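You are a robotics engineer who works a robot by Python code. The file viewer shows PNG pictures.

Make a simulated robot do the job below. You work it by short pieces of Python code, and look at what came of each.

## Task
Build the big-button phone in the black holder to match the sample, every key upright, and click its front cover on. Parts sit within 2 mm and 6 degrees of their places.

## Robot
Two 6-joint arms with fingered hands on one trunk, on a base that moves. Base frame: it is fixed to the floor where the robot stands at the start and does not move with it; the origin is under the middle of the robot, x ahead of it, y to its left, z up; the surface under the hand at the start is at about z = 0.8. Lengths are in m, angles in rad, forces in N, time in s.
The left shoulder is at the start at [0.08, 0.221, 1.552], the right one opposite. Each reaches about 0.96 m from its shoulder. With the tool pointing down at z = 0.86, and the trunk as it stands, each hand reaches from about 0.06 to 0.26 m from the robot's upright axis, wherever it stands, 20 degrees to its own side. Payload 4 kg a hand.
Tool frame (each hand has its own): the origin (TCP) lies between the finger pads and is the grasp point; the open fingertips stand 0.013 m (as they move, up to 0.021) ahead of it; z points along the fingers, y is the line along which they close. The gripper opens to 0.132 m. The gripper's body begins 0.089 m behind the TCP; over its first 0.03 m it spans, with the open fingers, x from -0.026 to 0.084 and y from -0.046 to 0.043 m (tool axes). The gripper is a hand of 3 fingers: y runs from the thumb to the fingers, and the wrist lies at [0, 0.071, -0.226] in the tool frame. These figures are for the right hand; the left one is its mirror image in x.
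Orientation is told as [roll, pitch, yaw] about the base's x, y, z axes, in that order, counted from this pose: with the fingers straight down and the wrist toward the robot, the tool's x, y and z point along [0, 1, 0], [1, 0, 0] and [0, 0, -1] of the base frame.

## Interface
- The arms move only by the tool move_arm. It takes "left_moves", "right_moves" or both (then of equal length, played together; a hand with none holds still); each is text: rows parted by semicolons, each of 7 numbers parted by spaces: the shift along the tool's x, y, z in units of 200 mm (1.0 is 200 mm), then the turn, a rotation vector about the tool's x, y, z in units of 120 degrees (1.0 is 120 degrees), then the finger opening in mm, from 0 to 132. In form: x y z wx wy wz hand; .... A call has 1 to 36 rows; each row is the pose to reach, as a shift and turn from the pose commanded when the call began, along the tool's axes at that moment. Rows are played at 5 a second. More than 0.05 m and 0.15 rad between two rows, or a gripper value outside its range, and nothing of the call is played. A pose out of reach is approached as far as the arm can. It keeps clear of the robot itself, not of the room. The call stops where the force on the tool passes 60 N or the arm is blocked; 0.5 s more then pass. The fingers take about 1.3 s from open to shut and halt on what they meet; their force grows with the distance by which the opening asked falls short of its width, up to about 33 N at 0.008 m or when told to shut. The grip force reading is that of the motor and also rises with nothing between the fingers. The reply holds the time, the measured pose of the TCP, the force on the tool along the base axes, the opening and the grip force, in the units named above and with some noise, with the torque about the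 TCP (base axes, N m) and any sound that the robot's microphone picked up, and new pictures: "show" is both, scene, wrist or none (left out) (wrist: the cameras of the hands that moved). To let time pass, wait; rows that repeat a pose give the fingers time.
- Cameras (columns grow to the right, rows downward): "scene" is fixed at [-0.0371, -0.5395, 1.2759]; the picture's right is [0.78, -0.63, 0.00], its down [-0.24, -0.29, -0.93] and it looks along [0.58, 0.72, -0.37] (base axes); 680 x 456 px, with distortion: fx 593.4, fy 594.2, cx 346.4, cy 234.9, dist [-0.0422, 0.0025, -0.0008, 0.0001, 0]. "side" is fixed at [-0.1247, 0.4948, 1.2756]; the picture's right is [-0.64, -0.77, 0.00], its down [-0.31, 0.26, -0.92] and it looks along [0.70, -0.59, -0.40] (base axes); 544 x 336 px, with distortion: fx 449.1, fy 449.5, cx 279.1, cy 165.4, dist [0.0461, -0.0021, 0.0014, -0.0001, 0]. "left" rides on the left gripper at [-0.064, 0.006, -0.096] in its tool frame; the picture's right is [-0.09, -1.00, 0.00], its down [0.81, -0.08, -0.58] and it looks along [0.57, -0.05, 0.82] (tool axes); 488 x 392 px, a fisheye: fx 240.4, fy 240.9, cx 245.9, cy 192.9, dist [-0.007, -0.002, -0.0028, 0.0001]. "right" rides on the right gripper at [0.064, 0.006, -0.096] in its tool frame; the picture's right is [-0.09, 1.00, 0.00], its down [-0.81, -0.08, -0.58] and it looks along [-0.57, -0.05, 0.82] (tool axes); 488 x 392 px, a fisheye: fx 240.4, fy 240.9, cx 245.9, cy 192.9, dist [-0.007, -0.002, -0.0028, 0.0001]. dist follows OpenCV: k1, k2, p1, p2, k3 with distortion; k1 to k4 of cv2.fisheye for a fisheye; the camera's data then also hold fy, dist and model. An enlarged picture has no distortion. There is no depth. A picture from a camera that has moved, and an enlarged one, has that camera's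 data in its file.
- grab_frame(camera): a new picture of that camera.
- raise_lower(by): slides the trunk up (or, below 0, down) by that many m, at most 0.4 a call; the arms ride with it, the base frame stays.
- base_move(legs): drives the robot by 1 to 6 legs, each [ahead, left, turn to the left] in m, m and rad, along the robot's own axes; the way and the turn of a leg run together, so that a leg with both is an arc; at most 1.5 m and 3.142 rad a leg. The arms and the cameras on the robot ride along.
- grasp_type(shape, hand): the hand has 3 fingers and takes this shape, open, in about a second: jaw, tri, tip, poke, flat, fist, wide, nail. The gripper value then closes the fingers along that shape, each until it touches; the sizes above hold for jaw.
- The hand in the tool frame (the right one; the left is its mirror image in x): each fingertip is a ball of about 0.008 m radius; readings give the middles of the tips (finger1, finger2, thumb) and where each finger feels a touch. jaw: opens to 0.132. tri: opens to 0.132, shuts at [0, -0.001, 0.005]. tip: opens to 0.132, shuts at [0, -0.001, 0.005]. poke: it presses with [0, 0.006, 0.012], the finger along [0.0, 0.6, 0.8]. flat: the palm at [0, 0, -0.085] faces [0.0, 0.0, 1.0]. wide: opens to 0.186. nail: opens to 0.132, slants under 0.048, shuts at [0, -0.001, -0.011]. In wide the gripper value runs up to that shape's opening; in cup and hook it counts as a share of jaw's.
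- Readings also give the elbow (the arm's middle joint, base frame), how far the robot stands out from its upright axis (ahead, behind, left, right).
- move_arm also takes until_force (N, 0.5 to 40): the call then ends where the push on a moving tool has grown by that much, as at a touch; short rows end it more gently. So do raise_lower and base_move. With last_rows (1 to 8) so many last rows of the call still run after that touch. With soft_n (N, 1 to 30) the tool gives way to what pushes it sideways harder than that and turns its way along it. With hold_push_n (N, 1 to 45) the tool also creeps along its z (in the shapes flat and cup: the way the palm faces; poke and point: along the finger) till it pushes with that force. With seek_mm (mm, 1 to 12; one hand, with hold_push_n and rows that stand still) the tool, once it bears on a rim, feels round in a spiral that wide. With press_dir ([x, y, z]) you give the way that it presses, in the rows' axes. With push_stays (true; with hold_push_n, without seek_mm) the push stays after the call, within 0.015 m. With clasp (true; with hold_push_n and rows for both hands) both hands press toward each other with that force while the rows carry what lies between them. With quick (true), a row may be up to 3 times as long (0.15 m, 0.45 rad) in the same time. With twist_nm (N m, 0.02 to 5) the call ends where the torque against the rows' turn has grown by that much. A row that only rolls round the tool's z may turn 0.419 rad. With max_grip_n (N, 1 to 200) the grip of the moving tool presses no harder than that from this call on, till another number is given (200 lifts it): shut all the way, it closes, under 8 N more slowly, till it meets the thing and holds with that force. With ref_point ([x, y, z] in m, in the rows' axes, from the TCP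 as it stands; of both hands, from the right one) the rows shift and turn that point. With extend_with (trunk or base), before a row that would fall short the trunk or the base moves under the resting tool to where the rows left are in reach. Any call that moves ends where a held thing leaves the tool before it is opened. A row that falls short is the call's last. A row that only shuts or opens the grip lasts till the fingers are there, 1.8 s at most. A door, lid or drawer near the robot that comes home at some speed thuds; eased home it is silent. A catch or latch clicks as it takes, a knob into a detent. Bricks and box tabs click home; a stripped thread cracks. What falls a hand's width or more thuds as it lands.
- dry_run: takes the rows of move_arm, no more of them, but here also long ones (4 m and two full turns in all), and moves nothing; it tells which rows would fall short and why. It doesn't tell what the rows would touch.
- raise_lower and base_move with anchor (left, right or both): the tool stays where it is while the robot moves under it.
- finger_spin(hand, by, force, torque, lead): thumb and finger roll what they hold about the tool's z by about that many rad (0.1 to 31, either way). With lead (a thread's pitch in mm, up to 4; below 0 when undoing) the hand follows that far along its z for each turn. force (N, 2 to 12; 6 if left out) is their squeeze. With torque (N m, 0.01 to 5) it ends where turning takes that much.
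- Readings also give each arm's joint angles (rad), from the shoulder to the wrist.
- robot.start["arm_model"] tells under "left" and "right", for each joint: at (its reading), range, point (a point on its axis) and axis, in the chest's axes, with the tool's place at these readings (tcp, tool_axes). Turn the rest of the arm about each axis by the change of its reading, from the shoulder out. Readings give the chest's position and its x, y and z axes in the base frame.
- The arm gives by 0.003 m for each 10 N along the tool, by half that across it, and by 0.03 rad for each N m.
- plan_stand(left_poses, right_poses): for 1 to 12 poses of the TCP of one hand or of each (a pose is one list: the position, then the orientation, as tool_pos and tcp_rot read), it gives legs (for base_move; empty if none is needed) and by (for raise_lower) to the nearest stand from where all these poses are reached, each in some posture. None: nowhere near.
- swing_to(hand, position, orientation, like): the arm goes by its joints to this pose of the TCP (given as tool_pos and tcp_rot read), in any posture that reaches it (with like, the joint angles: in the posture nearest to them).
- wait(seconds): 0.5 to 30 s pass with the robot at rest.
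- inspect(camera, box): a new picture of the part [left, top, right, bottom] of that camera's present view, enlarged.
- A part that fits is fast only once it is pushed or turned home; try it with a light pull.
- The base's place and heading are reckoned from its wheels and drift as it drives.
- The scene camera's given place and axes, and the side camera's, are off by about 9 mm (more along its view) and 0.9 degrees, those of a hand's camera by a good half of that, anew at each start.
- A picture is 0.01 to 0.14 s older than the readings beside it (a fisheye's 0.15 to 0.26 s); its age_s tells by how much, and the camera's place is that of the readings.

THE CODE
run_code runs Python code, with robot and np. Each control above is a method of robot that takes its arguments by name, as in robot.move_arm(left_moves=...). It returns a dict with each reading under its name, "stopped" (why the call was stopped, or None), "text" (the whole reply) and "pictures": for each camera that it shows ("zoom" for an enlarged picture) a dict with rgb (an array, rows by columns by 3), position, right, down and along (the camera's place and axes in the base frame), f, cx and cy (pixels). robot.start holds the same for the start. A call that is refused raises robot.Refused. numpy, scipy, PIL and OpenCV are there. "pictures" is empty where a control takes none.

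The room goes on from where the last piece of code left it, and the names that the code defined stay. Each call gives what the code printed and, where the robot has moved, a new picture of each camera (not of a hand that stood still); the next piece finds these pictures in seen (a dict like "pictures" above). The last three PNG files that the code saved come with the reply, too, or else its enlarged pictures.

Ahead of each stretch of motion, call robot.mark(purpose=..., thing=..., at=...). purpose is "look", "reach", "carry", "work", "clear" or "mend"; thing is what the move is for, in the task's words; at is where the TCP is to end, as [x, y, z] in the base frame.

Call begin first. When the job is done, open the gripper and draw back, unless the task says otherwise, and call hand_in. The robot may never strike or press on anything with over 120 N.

Request:
begin()

```text
The code runs in /workdir/runs/start0.
t: 0.0
left_tool_pos: [0.7295, 0.2204, 1.0213]
left_tcp_rot: [0.002, -0.5, -0.001]
left_wrist_force: [0.0, -0.6, 0.6]
left_torque: [0.0, 0.04, 0.02]
left_grip_width: 0.132
left_gripper_force: 0.2
left_shape: jaw
left_fingertips: [[-0.0116, 0.0746, 0.0052], [0.0114, 0.074, 0.0051], [0.0004, -0.0753, 0.0036]]
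left_joint angles: [0.0, 0.639, 0.0, 0.99, 0.0, -1.826, 0.0]
left_elbow: [0.3329, 0.222, 1.2723]
right_tool_pos: [0.659, -0.1775, 1.0115]
right_tcp_rot: [0.001, 0.002, -0.001]
right_wrist_force: [-0.9, -0.3, -0.3]
right_torque: [0.0, 0.01, 0.0]
right_grip_width: 0.1319
right_gripper_force: 0.1
right_shape: jaw
right_fingertips: [[0.0112, 0.074, 0.005], [-0.0119, 0.0733, 0.0049], [0.0005, -0.0751, 0.004]]
right_joint angles: [-0.066, 0.932, 0.0, 0.396, 0.047, -2.023, 0.072]
right_elbow: [0.4026, -0.2006, 1.3605]
trunk travel left (down, up): [-0.804, 0.036]
robot x, y, heading: [0.0021, 0.0017, -0.003]
stands out: [0.807, 0.29, 0.293, 0.297]
chest position: [0.0063, -0.0004, 1.5513]
chest axes: [[1.0, 0.0, -0.0039], [0.0, 1.0, -0.0001], [0.0039, 0.0001, 1.0]]
at 0 s; pictures: scene, right, left, side
```

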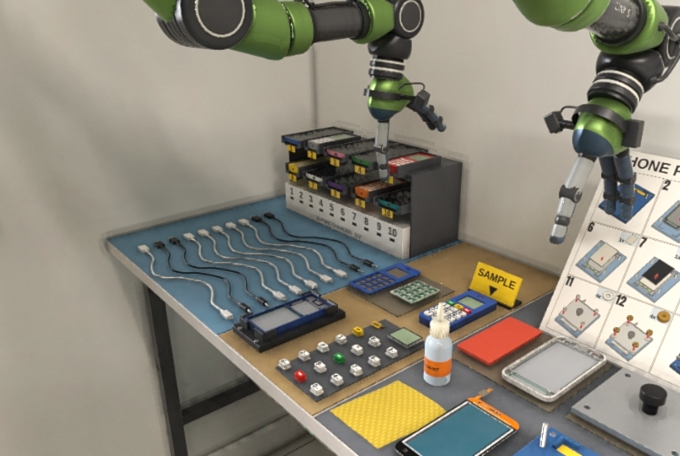

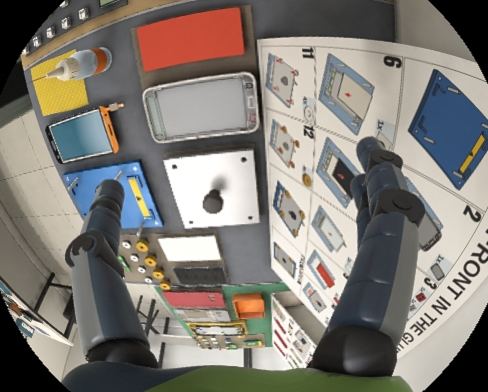

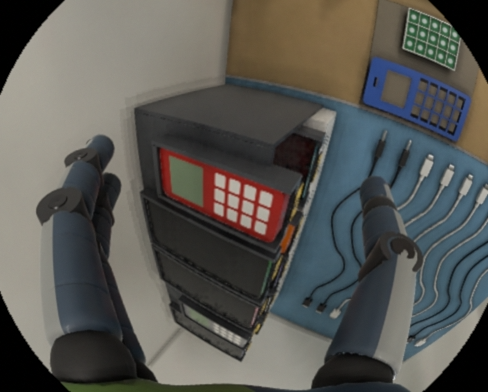

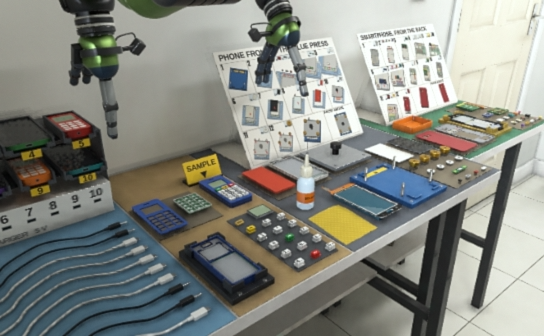

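```python
print(robot.start.keys())
print({k:(v if k!='rgb' else v.shape) for k,v in robot.start['pictures']['scene'].items()})
print(robot.start['arm_model'])
a=robot.inspect(camera='scene',box=[220,250,540,410])
print(a['text'])
b=robot.inspect(camera='side',box=[120,140,350,310])
print({k:(v if k!='rgb' else v.shape) for k,v in b['pictures']['zoom'].items()})
```

```text
dict_keys(['stopped', 'text', 't', 'left_tool_pos', 'left_tcp_rot', 'left_wrist_force', 'left_torque', 'left_grip_width', 'left_gripper_force', 'left_shape', 'left_fingertips', 'left_joint angles', 'left_elbow', 'right_tool_pos', 'right_tcp_rot', 'right_wrist_force', 'right_torque', 'right_grip_width', 'right_gripper_force', 'right_shape', 'right_fingertips', 'right_joint angles', 'right_elbow', 'trunk travel left (down, up)', 'robot x, y, heading', 'stands out', 'chest position', 'chest axes', 'pictures', 'arm_model'])
{'position': array([-0.0371, -0.5395,  1.2759]), 'right': array([ 0.7775, -0.6288,  0.    ]), 'down': array([-0.2351, -0.2906, -0.9275]), 'along': array([ 0.5833,  0.7212, -0.3738]), 'f': 593.4, 'cx': 346.4, 'cy': 234.9, 'fy': 594.2, 'dist': array([-0.0422,  0.0025, -0.0008,  0.0001,  0.    ]), 'model': 'radial', 'age_s': 0.119, 'rgb': (456, 680, 3)}
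{'left': {'at': [0.0, 0.63931, 0.0, 0.99013, 0.0, -1.82492, -0.00017], 'range': [[-1.8675, 1.8675], [-1.15192, 2.16421], [0.0, 0.0], [0.03491, 2.56563], [-2.86234, 2.86234], [-2.00713, 2.00713], [-3.00197, 3.00197]], 'point': [[0.0736, 0.2206, 0.1041], [0.074, 0.2206, 0.0005], [0.1415, 0.2206, -0.0896], [0.3293, 0.2207, -0.2768], [0.4409, 0.2207, -0.3079], [0.673, 0.2207, -0.2933], [0.6597, 0.2207, -0.362]], 'axis': [[-0.0039, -0.0001, 1.0], [0.0, -1.0, -0.0001], [0.0, 0.0, 0.0], [0.0, -1.0, -0.0001], [-0.998, 0.0, -0.0626], [0.0, -1.0, -0.0002], [0.1904, -0.0002, 0.9817]], 'slides': [False, False, False, False, False, False, False], 'tcp': [0.7206, 0.2207, -0.5249], 'tool_axes': [[0.0001, 1.0, 0.0002], [0.8744, -0.0002, 0.4852], [0.4852, 0.0001, -0.8744]]}, 'right': {'at': [-0.0658, 0.93218, 0.0, 0.39567, 0.04695, -2.02231, 0.07103], 'range': [[-1.8675, 1.8675], [-1.15192, 2.16421], [0.0, 0.0], [0.03491, 2.56563], [-2.86234, 2.86234], [-2.00713, 2.00713], [-3.00197, 3.00197]], 'point': [[0.0736, -0.221, 0.104], [0.074, -0.221, 0.0004], [0.1644, -0.2151, -0.0663], [0.3978, -0.1997, -0.1914], [0.4949, -0.1933, -0.2542], [0.7204, -0.1785, -0.3092], [0.6757, -0.1785, -0.3631]], 'axis': [[0.0039, 0.0001, -1.0], [0.0657, -0.9978, 0.0001], [0.0, 0.0, 0.0], [0.0657, -0.9978, 0.0001], [0.9695, 0.0638, -0.2368], [0.0546, -0.9975, -0.0454], [-0.6382, 0.0001, -0.7699]], 'slides': [False, False, False, False, False, False, False], 'tcp': [0.651, -0.1785, -0.5353], 'tool_axes': [[0.0, 1.0, 0.0001], [1.0, 0.0, 0.006], [0.006, 0.0001, -1.0]]}}
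2.11 times; it has an f, cx and cy of its own
{'position': array([-0.1247,  0.4948,  1.2756]), 'right': array([-0.6401, -0.7683,  0.    ]), 'down': array([-0.306 ,  0.255 , -0.9173]), 'along': array([ 0.7047, -0.5872, -0.3983]), 'f': 885.1, 'cx': 357.9, 'cy': 49.8, 'age_s': 0.08, 'rgb': (333, 544, 3)}
at 0 s; pictures: 002_zoom.png, 003_zoom.png
```

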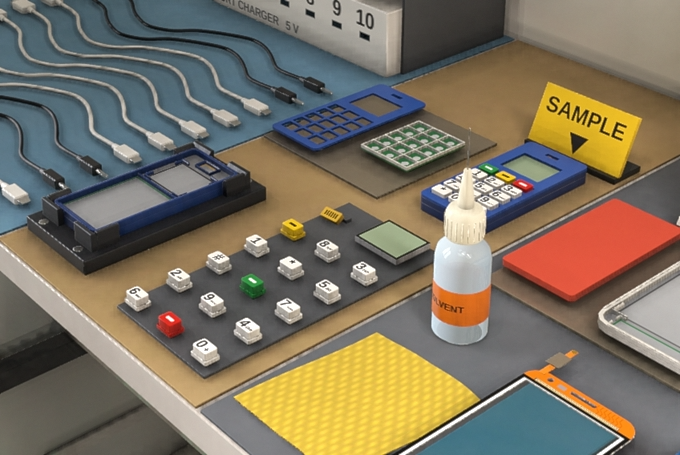

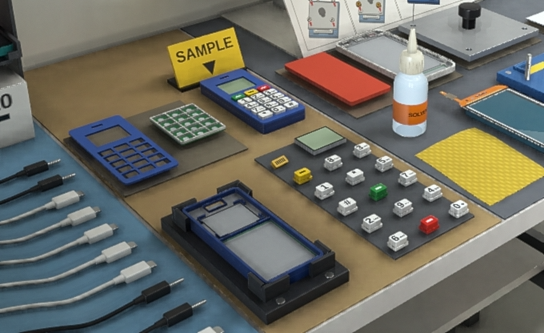

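```python
from PIL import Image
import cv2
def zoom(cam,box,name=None):
    r=robot.inspect(camera=cam,box=box)
    p=r['pictures']['zoom']
    if name: Image.fromarray(p['rgb']).save(name)
    return p
Z={}
Z['s_keys']=zoom('scene',[270,315,430,405],'a.png')
Z['s_hold']=zoom('scene',[228,278,352,358],'b.png')
Z['s_samp']=zoom('scene',[410,280,510,340],'c.png')
```

```text
at 0 s; pictures: a.png, b.png, c.png
```

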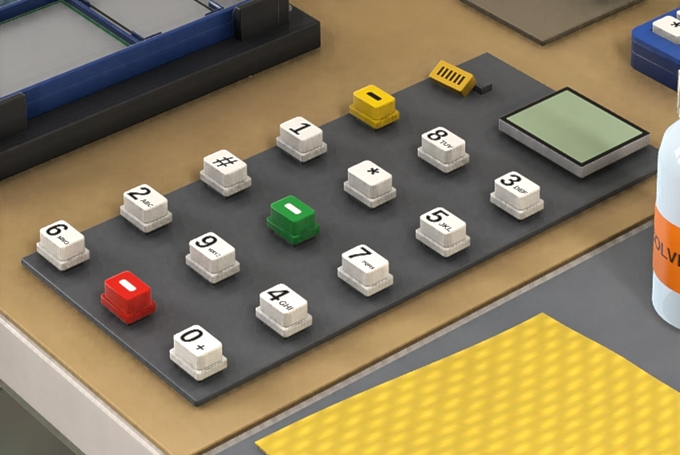

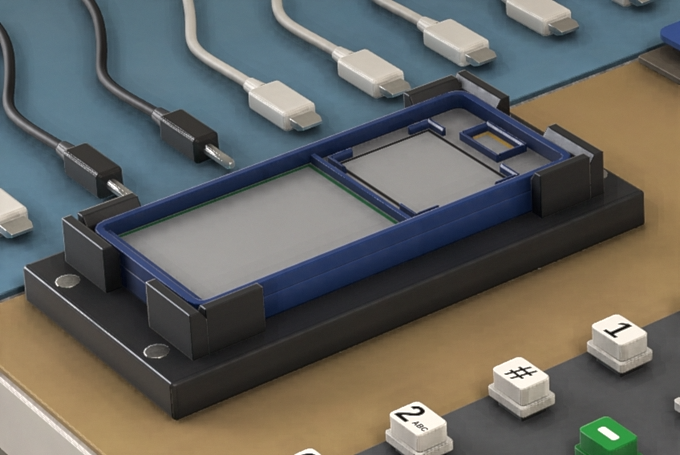

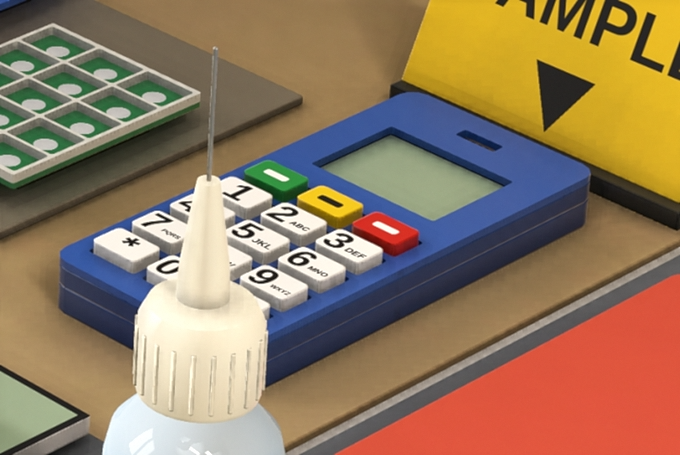

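```python
Z['d_keys']=zoom('side',[222,198,342,278],'a.png')
Z['d_hold']=zoom('side',[180,225,280,310],'b.png')
Z['d_samp']=zoom('side',[196,170,260,214],'c.png')
```

```text
at 0 s; pictures: a.png, b.png, c.png
```

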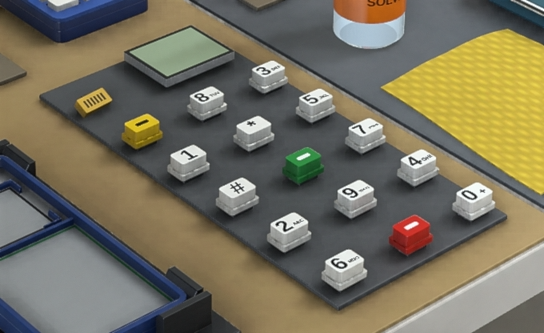

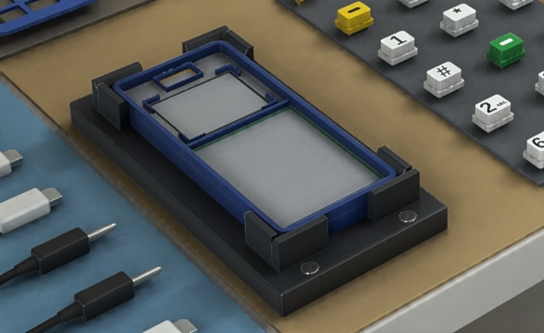

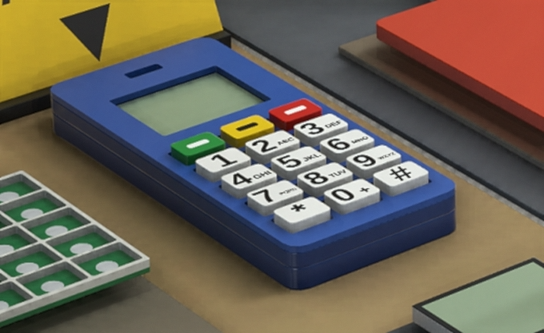

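```python
Z['s_cov']=zoom('scene',[342,255,458,318],'a.png')
Z['d_cov']=zoom('side',[126,186,226,242],'b.png')
Z['l_cov']=zoom('left',[350,0,488,150],'c.png')
```

```text
at 0 s; pictures: a.png, b.png, c.png
```

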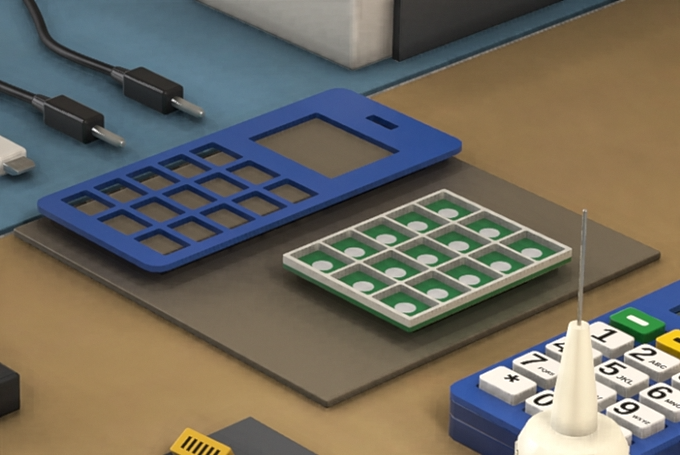

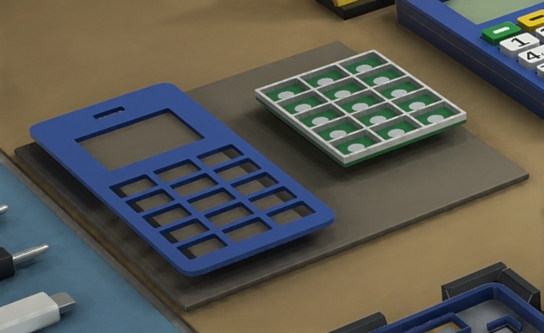

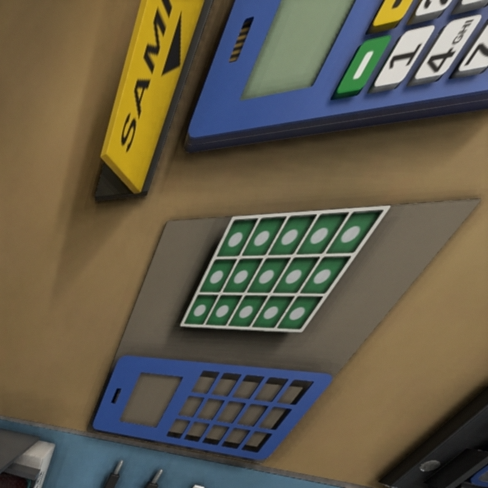

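```python
Z['s_sp']=zoom('scene',[362,318,398,342],'a.png')
Z['d_sp']=zoom('side',[228,210,258,230],'b.png')
Z['d_hold2']=zoom('side',[192,230,248,268],'c.png')
```

```text
at 0 s; pictures: a.png, b.png, c.png
```

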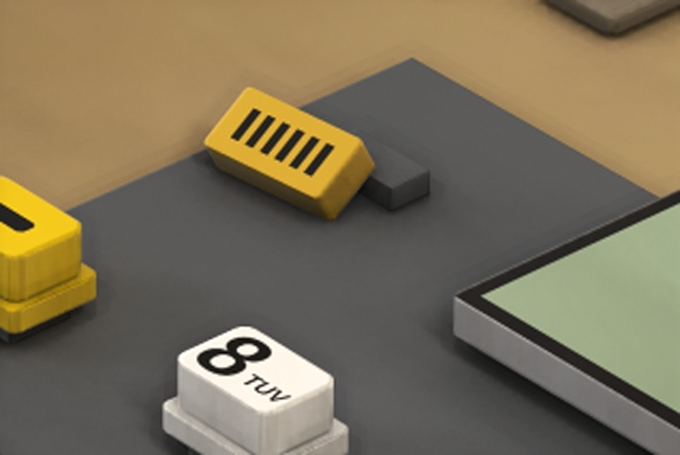

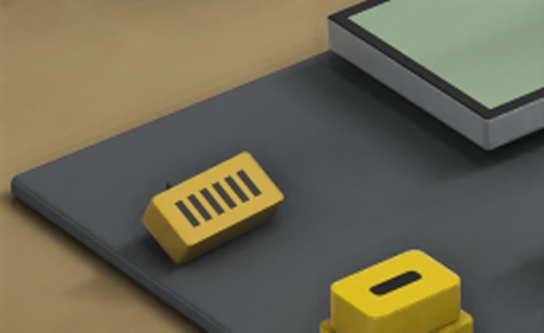

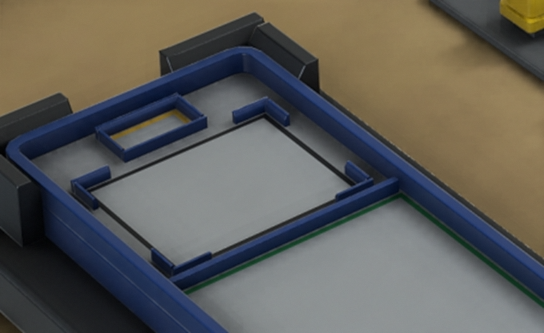

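```python
np.set_printoptions(precision=4,suppress=True,linewidth=160)
from scipy.spatial.transform import Rotation as Rot
from scipy.optimize import least_squares
def meta(p): return {k:(v if k!='rgb' else v.shape) for k,v in p.items()}
print(meta(Z['l_cov'])); print(meta(robot.start['pictures']['left'])); print(meta(Z['s_keys']))
def camR(p): return np.array([p['right'],p['down'],p['along']]).T
def ray(p,uv):
    u,v=uv
    d=np.array([(u-p['cx'])/p['f'],(v-p['cy'])/p.get('fy',p['f']),1.0])
    d=camR(p)@d
    return np.array(p['position']),d/np.linalg.norm(d)
def tri(*obs):
    A=np.zeros((3,3));b=np.zeros(3);rs=[]
    for p,uv in obs:
        o,d=ray(p,uv);M=np.eye(3)-np.outer(d,d);A+=M;b+=M@o;rs.append((o,M))
    X=np.linalg.solve(A,b)
    return X,[float(np.linalg.norm(M@(X-o))) for o,M in rs]
pairs={'6':((60,234),(343,260)),'2':((144,197),(289,223)),'#':((224,161),(237,188)),'1':((300,128),(187,155)),'Y':((373,97),(141,124)),
'R':((127,286),(410,226)),'9':((211,246),(355,190)),'G':((293,209),(303,157)),'*':((370,172),(253,125)),'8':((442,139),(206,96)),
'0':((197,341),(474,193)),'4':((283,298),(418,159)),'7':((363,258),(365,127)),'5':((441,220),(315,97)),'3':((516,184),(268,69))}
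for k,(a,b) in pairs.items():
    print(k,tri((Z['s_keys'],a),(Z['d_keys'],b)))
print('mat',tri((Z['s_keys'],(487,53)),(Z['d_keys'],(40,95))),tri((Z['s_keys'],(22,260)),(Z['d_keys'],(341,305))),tri((Z['s_keys'],(198,403)),(Z['d_keys'],(508,216))))
print('holder',tri((Z['s_hold'],(24,267)),(Z['d_hold'],(283,293))),tri((Z['s_hold'],(173,386)),(Z['d_hold'],(447,207))))
print('board',tri((Z['s_cov'],(283,255)),(Z['d_cov'],(345,160))),tri((Z['s_cov'],(409,321)),(Z['d_cov'],(467,113))),tri((Z['s_cov'],(571,250)),(Z['d_cov'],(374,50))),tri((Z['s_cov'],(444,189)),(Z['d_cov'],(255,90))))
```

```text
{'position': array([0.6864, 0.1576, 1.1075]), 'right': array([-0.8746, -0.0933, -0.4759]), 'down': array([-0.342 ,  0.8145,  0.4687]), 'along': array([ 0.3439,  0.5726, -0.7442]), 'f': 250.0, 'cx': -48.3, 'cy': 535.9, 'age_s': 0.253, 'rgb': (488, 488, 3)}
{'position': array([0.6864, 0.1576, 1.1075]), 'right': array([-0.8746, -0.0933, -0.4759]), 'down': array([-0.342 ,  0.8145,  0.4687]), 'along': array([ 0.3439,  0.5726, -0.7442]), 'f': 240.4, 'cx': 245.9, 'cy': 192.9, 'fy': 240.9, 'dist': array([-0.007 , -0.002 , -0.0028,  0.0001]), 'model': 'fisheye', 'age_s': 0.253, 'rgb': (392, 488, 3)}
{'position': array([-0.0371, -0.5395,  1.2759]), 'right': array([ 0.7775, -0.6288,  0.    ]), 'down': array([-0.2351, -0.2906, -0.9275]), 'along': array([ 0.5833,  0.7212, -0.3738]), 'f': 2510.5, 'cx': 324.5, 'cy': -303.1, 'age_s': 0.119, 'rgb': (455, 680, 3)}
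6 (array([0.3401, 0.0564, 0.8128]), [0.009581407048232928, 0.00958140704823282])
2 (array([0.3737, 0.0569, 0.8132]), [0.009698365629104509, 0.009698365629104451])
# (array([0.4077, 0.0577, 0.8136]), [0.009857635351389121, 0.009857635351389196])
1 (array([0.4418, 0.0587, 0.8136]), [0.010331402128723554, 0.010331402128723478])
Y (array([0.4756, 0.0592, 0.8136]), [0.010669592588902729, 0.010669592588902968])
R (array([0.3401, 0.0185, 0.813 ]), [0.009307012051274162, 0.009307012051274075])
9 (array([0.3737, 0.0192, 0.8138]), [0.009695096783623956, 0.009695096783624091])
G (array([0.4077, 0.0196, 0.8138]), [0.009885788513391202, 0.009885788513391176])
* (array([0.4418, 0.0205, 0.8144]), [0.010163436541392493, 0.010163436541392632])
8 (array([0.4753, 0.0214, 0.8144]), [0.01058826675590217, 0.010588266755902041])
0 (array([ 0.3397, -0.0195,  0.8139]), [0.00916215575459279, 0.009162155754592758])
4 (array([ 0.3736, -0.0186,  0.8144]), [0.009508051947475483, 0.009508051947475431])
7 (array([ 0.4071, -0.0176,  0.8149]), [0.01007358907847645, 0.010073589078476627])
5 (array([ 0.441 , -0.017 ,  0.8152]), [0.010404997528957736, 0.010404997528957313])
3 (array([ 0.475 , -0.0165,  0.8152]), [0.010567904038564608, 0.010567904038564729])
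mat (array([0.542 , 0.071 , 0.8028]), [0.0110829167116695, 0.011082916711669345]) (array([0.3307, 0.066 , 0.801 ]), [0.0090193255936597, 0.009019325593659557]) (array([ 0.3305, -0.0318,  0.8021]), [0.008649806292240407, 0.0086498062922403])
holder (array([0.3359, 0.1966, 0.8076]), [0.009326670941949692, 0.00932667094194976]) (array([0.3354, 0.1148, 0.8089]), [0.009134387381174825, 0.009134387381174898])
board (array([0.6002, 0.1214, 0.814 ]), [0.011208102484301126, 0.011208102484301253]) (array([0.5997, 0.0684, 0.8151]), [0.011730080171946254, 0.011730080171946098]) (array([0.6677, 0.0697, 0.8156]), [0.012134408717674948, 0.012134408717674785]) (array([0.6682, 0.1224, 0.8151]), [0.012078943588787723, 0.012078943588787864])
at 0 s; pictures: none, as the robot has not moved
```

```python
R0=np.array([[0,1,0],[1,0,0],[0,0,-1]],float).T
def rpy2R(r): return Rot.from_euler('xyz',r).as_matrix()@R0
def R2rpy(R): return Rot.from_matrix(R@R0.T).as_euler('xyz')
AM=robot.start['arm_model']
def fk(side,q,allpts=False):
    m=AM[side];T=np.eye(4);pts=[]
    for i in range(7):
        a=np.array(m['axis'][i]);p=np.array(m['point'][i])
        pts.append((T@np.r_[p,1])[:3])
        if np.linalg.norm(a)<.5: continue
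        R=Rot.from_rotvec(a/np.linalg.norm(a)*(q[i]-m['at'][i])).as_matrix()
        Ti=np.eye(4);Ti[:3,:3]=R;Ti[:3,3]=p-R@p;T=T@Ti
    P=(T@np.r_[m['tcp'],1])[:3];R=T[:3,:3]@np.array(m['tool_axes']).T
    return (P,R,pts) if allpts else (P,R)
def ik(side,P,R,chest,q0=None):
    m=AM[side];idx=[0,1,3,4,5,6];q0=np.array(m['at']) if q0 is None else np.array(q0)
    def f(x):
        q=np.zeros(7);q[idx]=x;p,r=fk(side,q)
        return np.r_[p+chest-P,0.3*Rot.from_matrix(r@R.T).as_rotvec()]
    s=least_squares(f,q0[idx]);q=np.zeros(7);q[idx]=s.x
    return q,np.linalg.norm(s.fun)
for cz in [1.5513,1.45,1.35]:
    print(cz)
    for P in [(0.34,-0.02,0.81),(0.475,-0.02,.81),(0.38,0.155,.83),(0.38,0.155,.88),(0.49,0.155,.83),(0.63,0.095,.81),(0.63,0.17,.81),(0.63,0.17,.9)]:
        print(P,*ik('right',np.array(P),R0,np.array([0.0063,0,cz])))
print(robot.plan_stand(right_poses=[[0.34,-0.02,0.81,0,0,0],[0.38,0.155,.83,0,0,0],[0.63,0.17,.81,0,0,0],[0.63,0.095,.9,0,0,0]]))
print(robot.plan_stand(left_poses=[[0.34,-0.02,0.81,0,0,0],[0.38,0.155,.83,0,0,0],[0.63,0.17,.81,0,0,0],[0.63,0.095,.9,0,0,0]]))
Z['s_h']=zoom('scene',[520,60,680,260],'a.png')
Z['d_h']=zoom('side',[40,20,170,150],'b.png')
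```

```text
1.5513
(0.34, -0.02, 0.81) [-0.5493  0.0975  0.      1.1398  0.3578 -1.8447  0.5381] 3.745428536103035e-13
(0.475, -0.02, 0.81) [-0.4094  0.6715  0.      0.2113  0.26   -1.5399  0.3123] 0.001962892728344252
(0.38, 0.155, 0.83) [-0.7958  0.712   0.      0.2113  0.4821 -1.4655  0.6088] 0.002724861213370849
(0.38, 0.155, 0.88) [-0.7953  0.4894  0.      0.7907  0.4917 -1.7868  0.776 ] 2.1152838231061764e-10
(0.49, 0.155, 0.83) [-0.6699  0.7702  0.      0.2113  0.4113 -1.4695  0.5224] 0.05358036301616148
(0.63, 0.095, 0.81) [-0.4777  0.8007  0.      0.2113  0.2997 -1.4381  0.3694] 0.1195700473363507
(0.63, 0.17, 0.81) [-0.571   0.8208  0.      0.2113  0.3549 -1.392   0.4379] 0.14459610157433322
(0.63, 0.17, 0.9) [-0.5676  0.9203  0.      0.2113  0.3536 -1.5473  0.4798] 0.10252160519954415
1.45
(0.34, -0.02, 0.81) [-0.5488  0.0156  0.      1.5443  0.4127 -2.1443  0.67  ] 1.6240725723320332e-12
(0.475, -0.02, 0.81) [-0.409   0.3699  0.      1.0748  0.2994 -2.0849  0.4703] 2.3109767427033624e-08
(0.38, 0.155, 0.83) [-0.795   0.4273  0.      1.0472  0.5209 -1.957   0.8744] 9.448492562489747e-10
(0.38, 0.155, 0.88) [-0.7948  0.4066  0.      1.2259  0.5606 -2.0927  0.9646] 7.444730564988441e-11
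(0.49, 0.155, 0.83) [-0.6659  0.8916  0.      0.2113  0.4126 -1.6711  0.5862] 0.0045048458055758035
(0.63, 0.095, 0.81) [-0.4745  0.9155  0.      0.2113  0.3003 -1.6245  0.4115] 0.07177966522071125
(0.63, 0.17, 0.81) [-0.5672  0.9333  0.      0.2113  0.3538 -1.5673  0.4854] 0.09777102112442213
(0.63, 0.17, 0.9) [-0.5649  1.0412  0.      0.2113  0.3602 -1.7272  0.5318] 0.06425888125220258
1.35
(0.34, -0.02, 0.81) [-0.5483  0.0229  0.      1.8278  0.5247 -2.4048  0.8414] 2.0132457647922002e-08
(0.475, -0.02, 0.81) [-0.4087  0.345   0.      1.4046  0.3782 -2.3731  0.5977] 1.4702613808977238e-10
(0.38, 0.155, 0.83) [-0.7946  0.4105  0.      1.3655  0.6128 -2.2124  1.0593] 3.438788619572536e-11
(0.38, 0.155, 0.88) [-0.7943  0.4337  0.      1.4767  0.6805 -2.32    1.1646] 4.690978993122546e-11
(0.49, 0.155, 0.83) [-0.6653  0.6839  0.      0.9102  0.4878 -2.1243  0.8118] 3.9148612963198113e-10
(0.63, 0.095, 0.81) [-0.4726  1.0379  0.      0.2113  0.3093 -1.8117  0.4582] 0.03406343536959899
(0.63, 0.17, 0.81) [-0.5647  1.0536  0.      0.2113  0.3614 -1.7448  0.5372] 0.06101357480649179
(0.63, 0.17, 0.9) [-0.5634  1.1675  0.      0.2113  0.3765 -1.8991  0.5886] 0.03617266489859097
{'stopped': None, 'text': 'legs: None\nby: None', 'legs': None, 'by': None, 'pictures': {}}
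{'stopped': None, 'text': 'legs: None\nby: None', 'legs': None, 'by': None, 'pictures': {}}
at 0 s; pictures: scene, side, a.png, b.png
```

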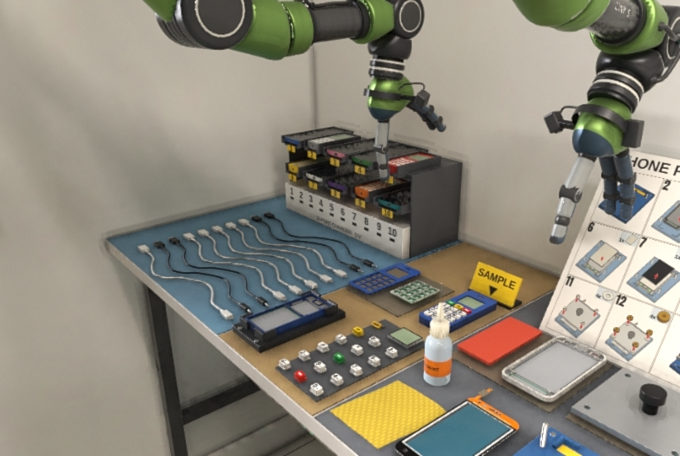

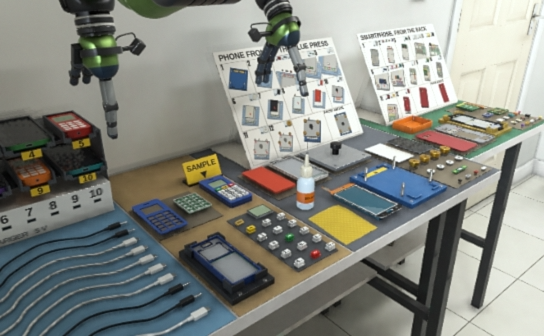

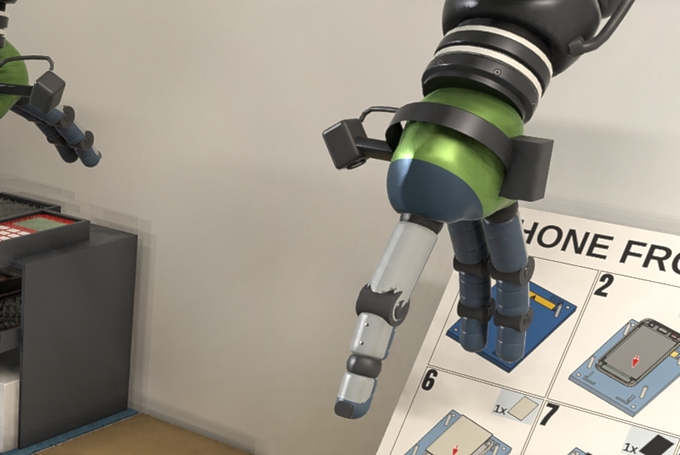

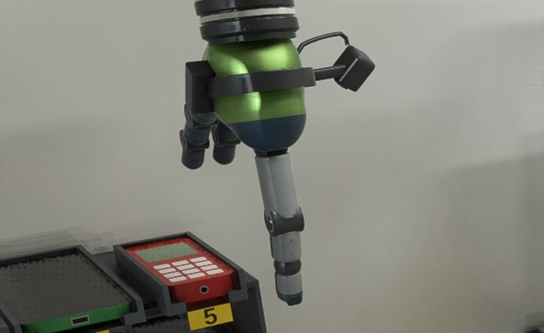

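```python
Z['r_t']=zoom('right',[70,160,150,240],'a.png')
Z['r_f']=zoom('right',[335,120,435,220],'b.png')
Z['s_t']=zoom('scene',[530,170,650,250],'c.png')
def margin(side,q):
    rg=np.array(AM[side]['range']);idx=[0,1,3,4,5,6]
    return min(np.min(q[idx]-rg[idx,0]),np.min(rg[idx,1]-q[idx]))
pts=[(0.34,-0.02,0.81),(0.475,-0.02,.81),(0.34,0.06,.85),(0.36,0.155,.83),(0.38,0.155,.88),(0.49,0.155,.83),(0.52,0.0,.81),(0.63,0.095,.81),(0.63,0.17,.81),(0.63,0.17,.87)]
for side in ['left','right']:
  for yaw in [0,np.pi/2,-np.pi/2]:
    for cz in [1.55,1.5,1.45,1.40,1.35,1.3,1.25]:
        out=[]
        for P in pts:
            q0=np.array(AM[side]['at']);q0[3]=1.2;q0[5]=-1.6;q0[6]=-yaw*(1 if side=='right' else -1)*0
            q,e=ik(side,np.array(P),rpy2R([0,0,yaw]),np.array([0.0063,0,cz]),q0)
            out.append('  X  ' if e>1e-4 else '%5.2f'%margin(side,q))
        print(side,round(yaw,2),cz,' '.join(out))
```

```text
left 0 1.55  0.21   X   -0.01 -0.01 -0.16  0.14   X     X     X     X  
left 0 1.5  0.05  0.17 -0.15 -0.16 -0.30 -0.07   X     X     X     X  
left 0 1.45 -0.09 -0.02 -0.29 -0.30 -0.45 -0.23  0.04   X     X    0.03
left 0 1.4 -0.22 -0.18 -0.42 -0.45 -0.59 -0.38 -0.14   X     X   -0.21
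left 0 1.35 -0.35 -0.32 -0.55 -0.59 -0.73 -0.52 -0.29 -0.10 -0.17 -0.37
left 0 1.3 -0.46 -0.44 -0.67 -0.73 -0.87 -0.65 -0.42 -0.29 -0.34 -0.50
left 0 1.25 -0.57 -0.55 -0.78 -0.88 -1.28 -0.78 -0.54 -0.43 -0.48 -0.62
left 1.57 1.55  1.03  0.93  0.80  0.61  0.50  0.64  0.73   X     X    0.46
left 1.57 1.5  0.92  0.84  0.69  0.50  0.39  0.51  0.82   X    0.27  0.55
left 1.57 1.45  0.80  0.72  0.57  0.39  0.28  0.40  0.70  0.68  0.58  0.42
left 1.57 1.4  0.66  0.60  0.46  0.28  0.16  0.29  0.58  0.54  0.44  0.30
left 1.57 1.35  0.53  0.49  0.33  0.17  0.05  0.18  0.46  0.42  0.33  0.20
left 1.57 1.3  0.41  0.37  0.20  0.05 -0.07  0.07  0.35  0.31  0.22  0.11
left 1.57 1.25  0.29  0.26  0.07 -0.07 -0.18 -0.03  0.25  0.21  0.12  0.02
left -1.57 1.55  0.23  0.30  0.15  0.34  0.24  0.47   X     X     X     X  
left -1.57 1.5  0.07  0.28  0.02  0.22  0.12  0.33  0.39   X     X    0.47
left -1.57 1.45 -0.07  0.12 -0.10  0.11  0.01  0.21  0.21  0.41  0.50  0.33
left -1.57 1.4 -0.20 -0.01 -0.22 -0.01 -0.10  0.10  0.07  0.32  0.35  0.21
left -1.57 1.35 -0.32 -0.13 -0.34 -0.12 -0.21 -0.01 -0.05  0.19  0.23  0.10
left -1.57 1.3 -0.43 -0.24 -0.44 -0.23 -0.31 -0.11 -0.16  0.08  0.12  0.01
left -1.57 1.25 -0.54 -0.33 -0.54 -0.33 -0.40 -0.20 -0.25 -0.02  0.03 -0.08
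right 0 1.55  0.16   X    0.13  0.42  0.22   X     X     X     X     X  
right 0 1.5  0.00  0.10 -0.02  0.20  0.05   X     X     X     X     X  
right 0 1.45 -0.14 -0.08 -0.15  0.04 -0.09   X    0.04   X     X     X  
right 0 1.4 -0.27 -0.23 -0.27 -0.09 -0.21  0.04 -0.14   X     X     X  
right 0 1.35 -0.40 -0.37 -0.39 -0.21 -0.31 -0.12 -0.29   X     X     X  
right 0 1.3 -0.52 -0.49 -0.49 -0.31 -0.41 -0.25 -0.42   X     X     X  
right 0 1.25 -0.63 -0.61 -0.58 -0.41 -0.49 -0.35 -0.54   X     X     X  
right 1.57 1.55  0.23  0.46  0.10   X    0.16   X     X     X     X     X  
right 1.57 1.5  0.09  0.27 -0.05  0.12 -0.02   X    0.39   X     X     X  
right 1.57 1.45 -0.04  0.13 -0.18 -0.06 -0.17   X    0.21   X     X     X  
right 1.57 1.4 -0.17  0.00 -0.31 -0.20 -0.30  0.06  0.07   X     X     X  
right 1.57 1.35 -0.29 -0.11 -0.43 -0.33 -0.41 -0.09 -0.05   X     X     X  
right 1.57 1.3 -0.40 -0.22 -0.53 -0.45 -0.52 -0.22 -0.16   X     X     X  
right 1.57 1.25 -0.51 -0.31 -0.63 -0.55 -0.61 -0.32 -0.26  0.04   X     X  
right -1.57 1.55  0.97  0.91  0.99  0.91  0.84  0.51  0.73   X     X     X  
right -1.57 1.5  0.85  0.78  0.88  0.80  0.75  0.88  0.82   X     X     X  
right -1.57 1.45  0.74  0.66  0.75  0.71  0.67  0.88  0.70   X     X     X  
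right -1.57 1.4  0.62  0.54  0.62  0.64  0.60  0.76  0.58  0.61   X    0.59
right -1.57 1.35  0.48  0.43  0.50  0.57  0.51  0.64  0.46  0.71  0.53  0.72
right -1.57 1.3  0.36  0.32  0.37  0.51  0.39  0.52  0.35  0.59  0.74  0.60
right -1.57 1.25  0.24  0.20  0.23  0.39  0.26  0.41  0.25  0.48  0.62  0.50
at 0 s; pictures: a.png, b.png, c.png
```

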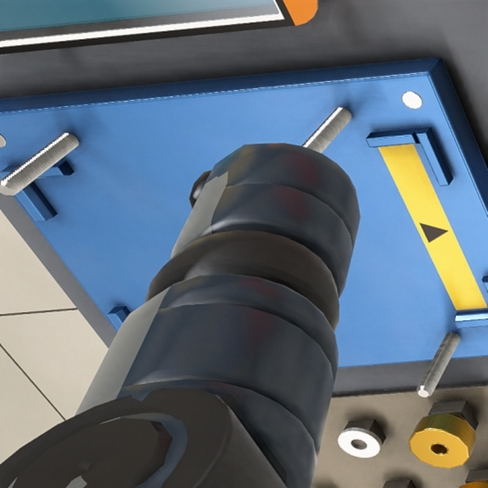

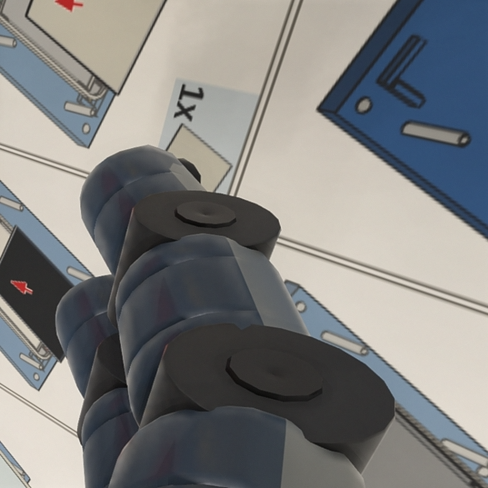

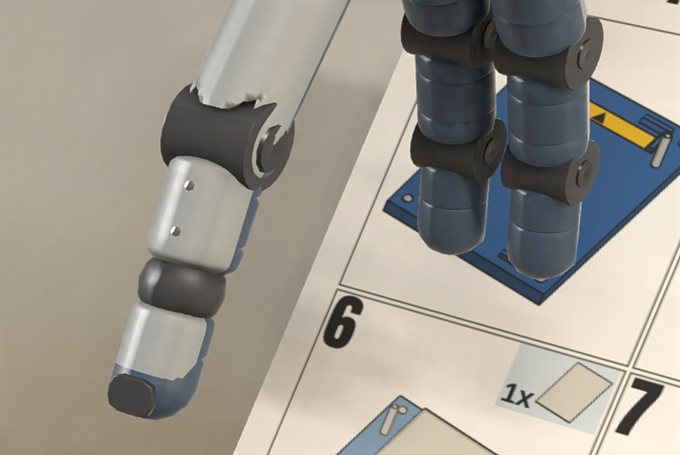

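```python
import time,pickle
def bigpic(cam,box,zf=5.9):
    W,H={'scene':(680,456),'side':(544,336)}[cam]
    tw,th=int(np.ceil(W/zf)),int(np.ceil(H/zf))
    l,t,r,b=box
    xs=np.linspace(l,r-tw,max(1,int(np.ceil((r-l-tw)/(tw*0.85)))+1)).round().astype(int) if r-l>tw else [int((l+r-tw)/2)]
    ys=np.linspace(t,b-th,max(1,int(np.ceil((b-t-th)/(th*0.85)))+1)).round().astype(int) if b-t>th else [int((t+b-th)/2)]
    tiles=[robot.inspect(camera=cam,box=[int(x),int(y),int(x+tw),int(y+th)])['pictures']['zoom'] for y in ys for x in xs]
    f=float(np.mean([p['f'] for p in tiles]))
    x0=min(-p['cx']/p['f'] for p in tiles);y0=min(-p['cy']/p['f'] for p in tiles)
    x1=max((p['rgb'].shape[1]-p['cx'])/p['f'] for p in tiles);y1=max((p['rgb'].shape[0]-p['cy'])/p['f'] for p in tiles)
    w,h=int((x1-x0)*f),int((y1-y0)*f);cx,cy=-x0*f,-y0*f
    acc=np.zeros((h,w,3),np.float32);wt=np.zeros((h,w),np.float32)
    for p in tiles:
        s=f/p['f'];M=np.array([[s,0,cx-s*p['cx']],[0,s,cy-s*p['cy']]])
        hh,ww=p['rgb'].shape[:2]
        m=np.minimum.outer(np.minimum(np.arange(hh),np.arange(hh)[::-1]),np.minimum(np.arange(ww),np.arange(ww)[::-1])).astype(np.float32)
        m=np.clip(m-1,0,30)
        mw=cv2.warpAffine(m,M,(w,h));acc+=cv2.warpAffine(p['rgb'].astype(np.float32),M,(w,h),flags=cv2.INTER_CUBIC)*mw[...,None];wt+=mw
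    out=dict(tiles[0]);out.update(rgb=np.clip(acc/np.maximum(wt,1e-6)[...,None],0,255).astype(np.uint8),f=f,cx=cx,cy=cy,cam=cam)
    return out
t0=time.time()
S0=bigpic('scene',[220,240,530,410]);D0=bigpic('side',[120,140,350,312])
print(time.time()-t0,S0['rgb'].shape,D0['rgb'].shape)
Image.fromarray(S0['rgb']).save('a.png');Image.fromarray(D0['rgb']).save('b.png')
for i in range(4):
    r=robot.grab_frame(camera='left');p=r['pictures']['left'];print(p['position'],p['along'],p['right'])
print(r.keys(),r['text'])
```

```text
14.206236600875854 (993, 1815, 3) (1002, 1344, 3)
[0.6864 0.1576 1.1075] [ 0.3439  0.5726 -0.7442] [-0.8746 -0.0933 -0.4759]
[0.6864 0.1576 1.1075] [ 0.3439  0.5726 -0.7442] [-0.8746 -0.0933 -0.4759]
[0.6864 0.1576 1.1075] [ 0.3439  0.5726 -0.7442] [-0.8746 -0.0933 -0.4759]
[0.6864 0.1576 1.1075] [ 0.3439  0.5726 -0.7442] [-0.8746 -0.0933 -0.4759]
dict_keys(['stopped', 'text', 'taken', 'pictures']) taken
at 0 s; pictures: a.png, b.png
```

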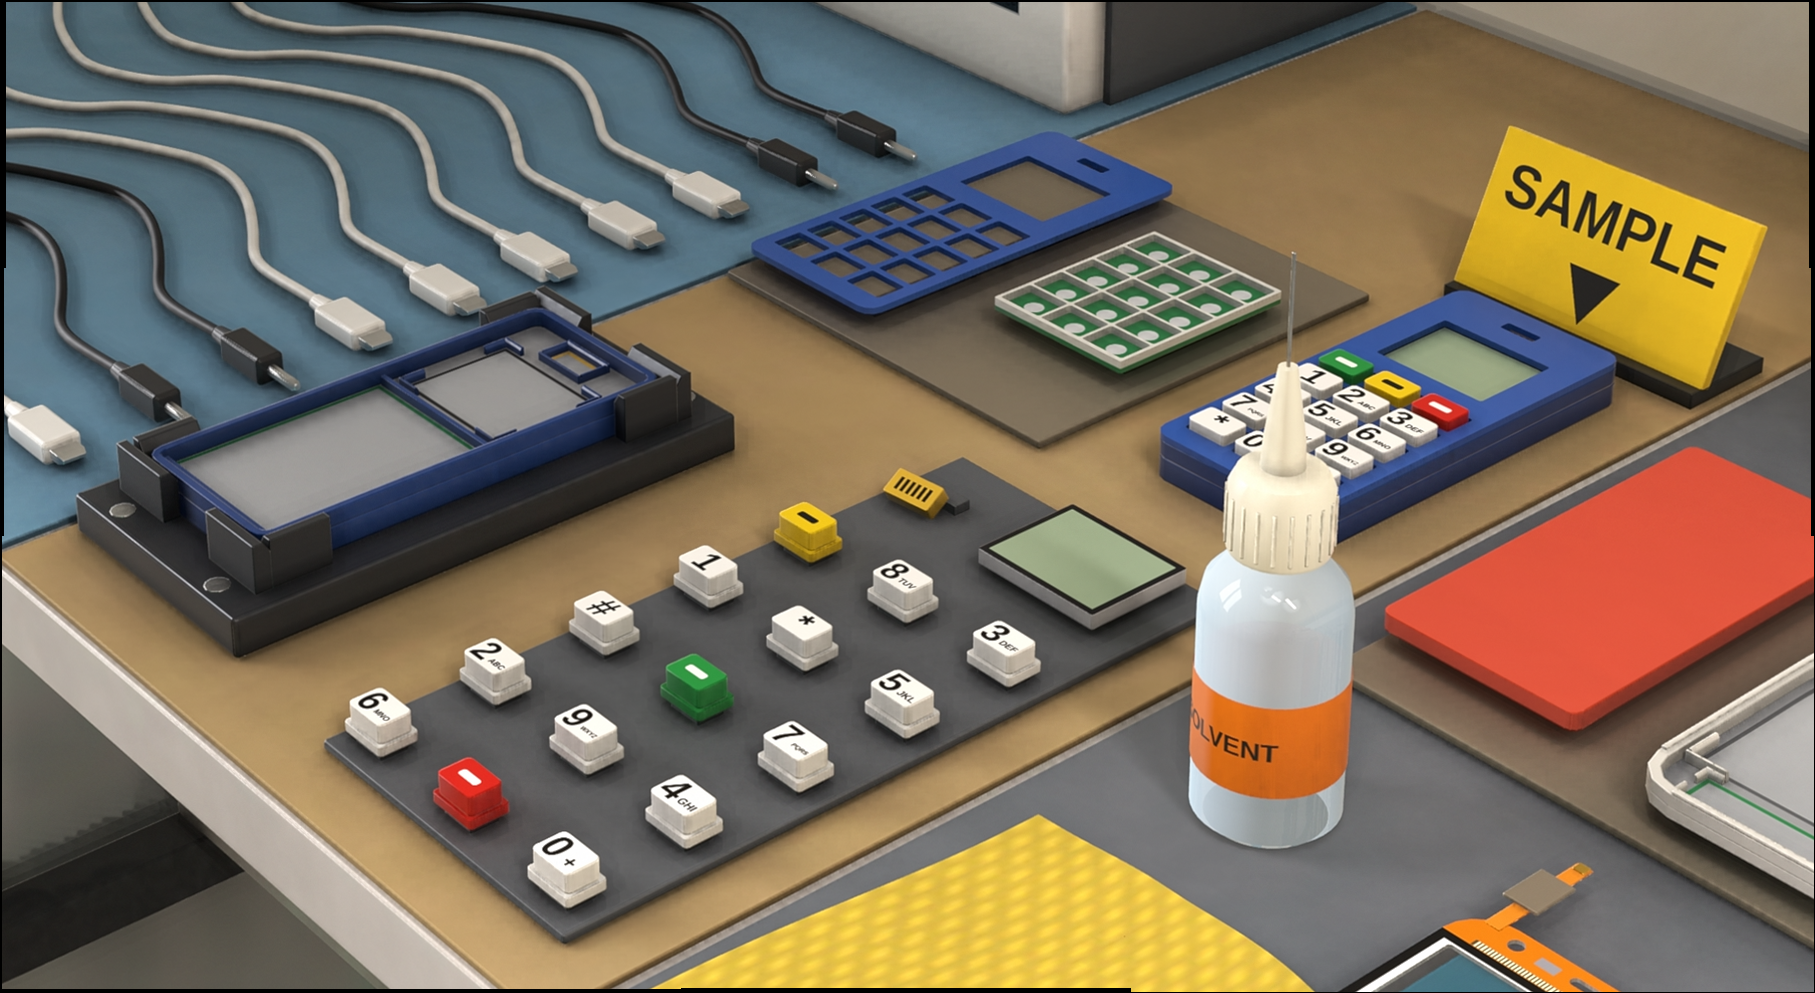

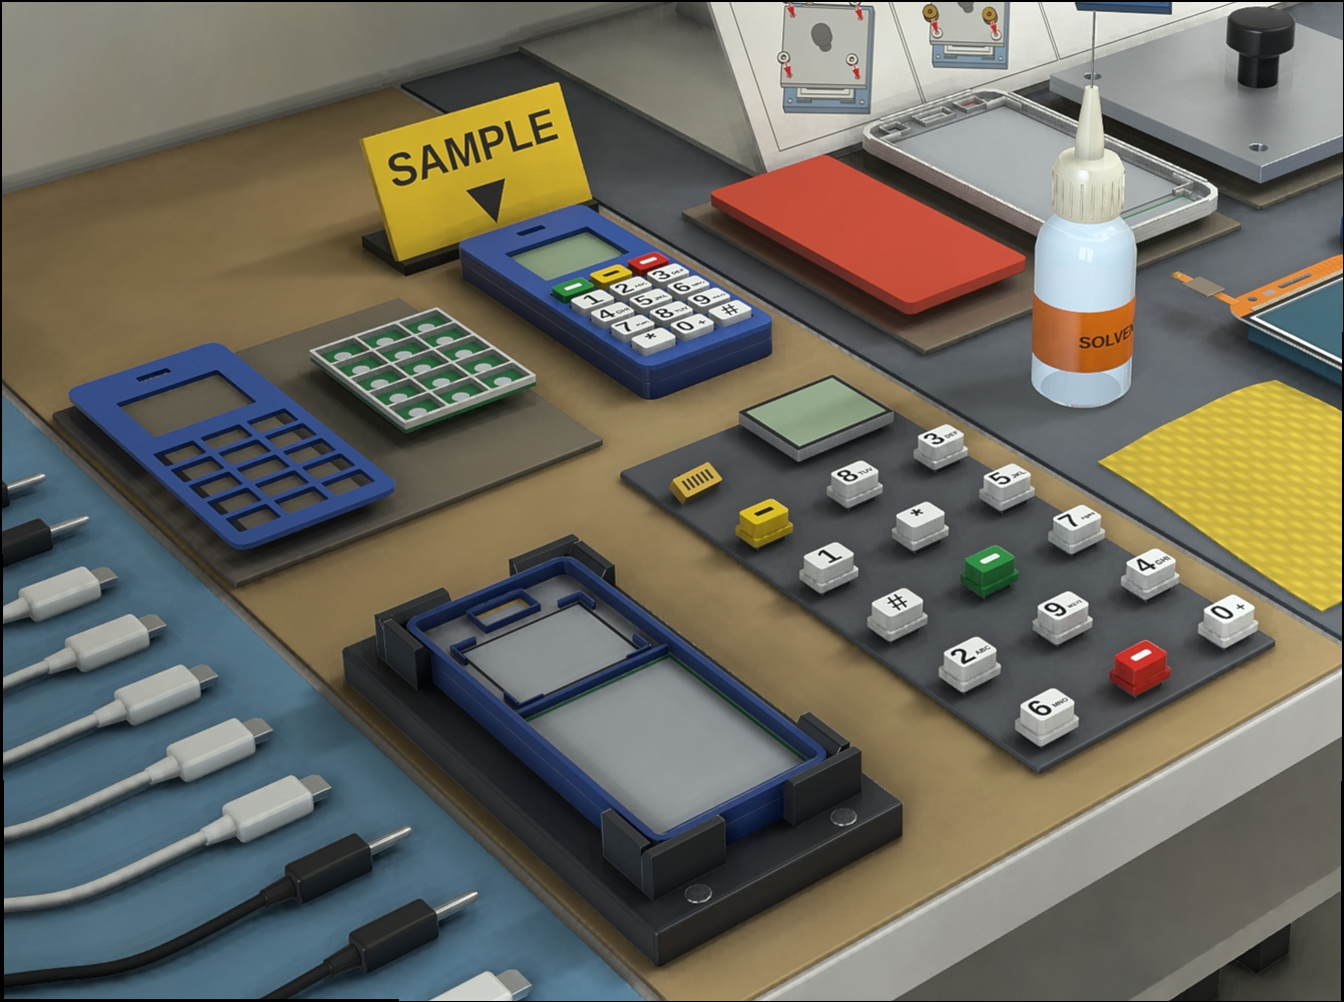

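```python
Z['s_lt']=zoom('scene',[355,105,469,182]);Z['d_lt']=zoom('side',[66,95,158,152]);Z['d_rt']=zoom('side',[235,45,327,102])
Z['s_rt']=Z['s_t']
def proj(p,X):
    c=(np.atleast_2d(X)-p['position'])@camR(p)
    return np.c_[c[:,0]/c[:,2]*p['f']+p['cx'],c[:,1]/c[:,2]*p.get('fy',p['f'])+p['cy']]
st=robot.start
tipsW={s:np.array(st[s+'_tool_pos'])+np.array(st[s+'_fingertips'])@rpy2R(st[s+'_tcp_rot']).T for s in['left','right']}
print(tipsW)
for k,s,n in [('s_lt','left','a.png'),('d_lt','left','b.png'),('d_rt','right','c.png')]:
    im=Z[k]['rgb'].copy()
    for uv in proj(Z[k],tipsW[s]): cv2.circle(im,tuple(int(v) for v in uv),3,(255,0,0),-1)
    print(k,proj(Z[k],tipsW[s]),Z[k]['f'])
    Image.fromarray(im).save(n)
print(proj(Z['s_rt'],tipsW['right']),Z['s_rt']['f'])
```

```text
{'left': array([[0.7975, 0.2087, 1.0525],
       [0.7969, 0.2317, 1.0523],
       [0.6651, 0.2209, 0.982 ]]), 'right': array([[ 0.733 , -0.1664,  1.0064],
       [ 0.7323, -0.1895,  1.0064],
       [ 0.5839, -0.1769,  1.0077]])}
s_lt [[514.0343 116.6383]
 [459.6286 106.1878]
 [174.4708 395.1545]] 3495.4
d_lt [[167.8686 -25.9613]
 [100.1017 -14.4833]
 [312.5997 277.8348]] 2635.0
d_rt [[162.4235 262.9139]
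 [206.6266 254.4939]
 [425.0075 328.9802]] 2631.3
[[440.0746 207.8023]
 [528.4997 232.3385]
 [135.681  354.6767]] 3287.6
at 0 s; pictures: a.png, b.png, c.png
```

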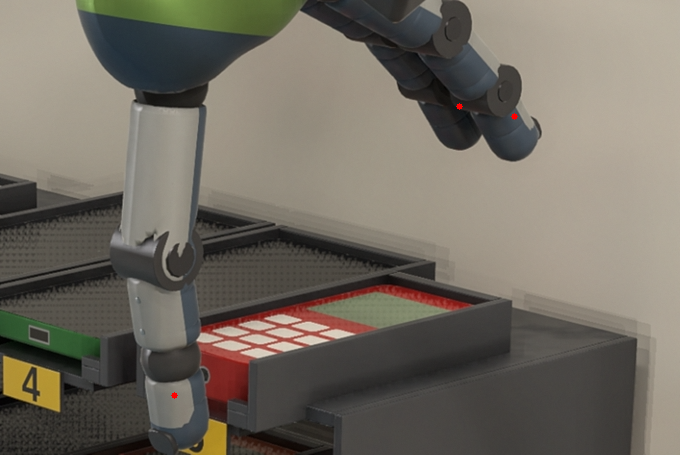

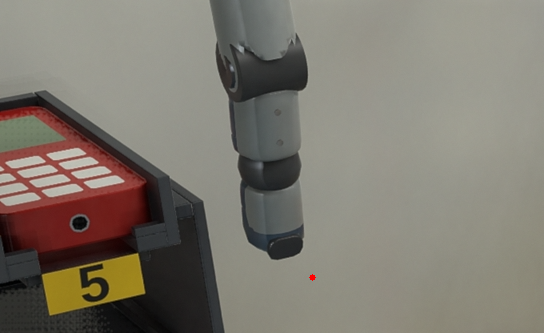

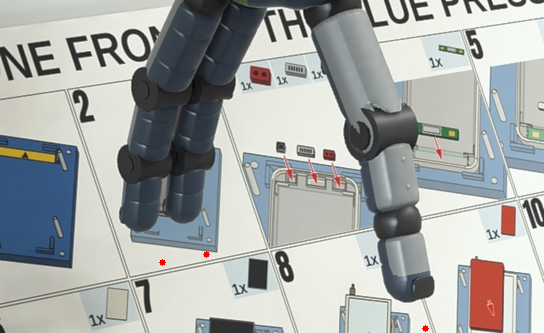

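```python
Z['l1']=zoom('left',[395,0,470,75],'a.png')
Z['l2']=zoom('left',[358,45,478,150],'b.png')
Z['r1']=zoom('right',[20,0,130,110],'c.png')
```

```text
at 0 s; pictures: a.png, b.png, c.png
```

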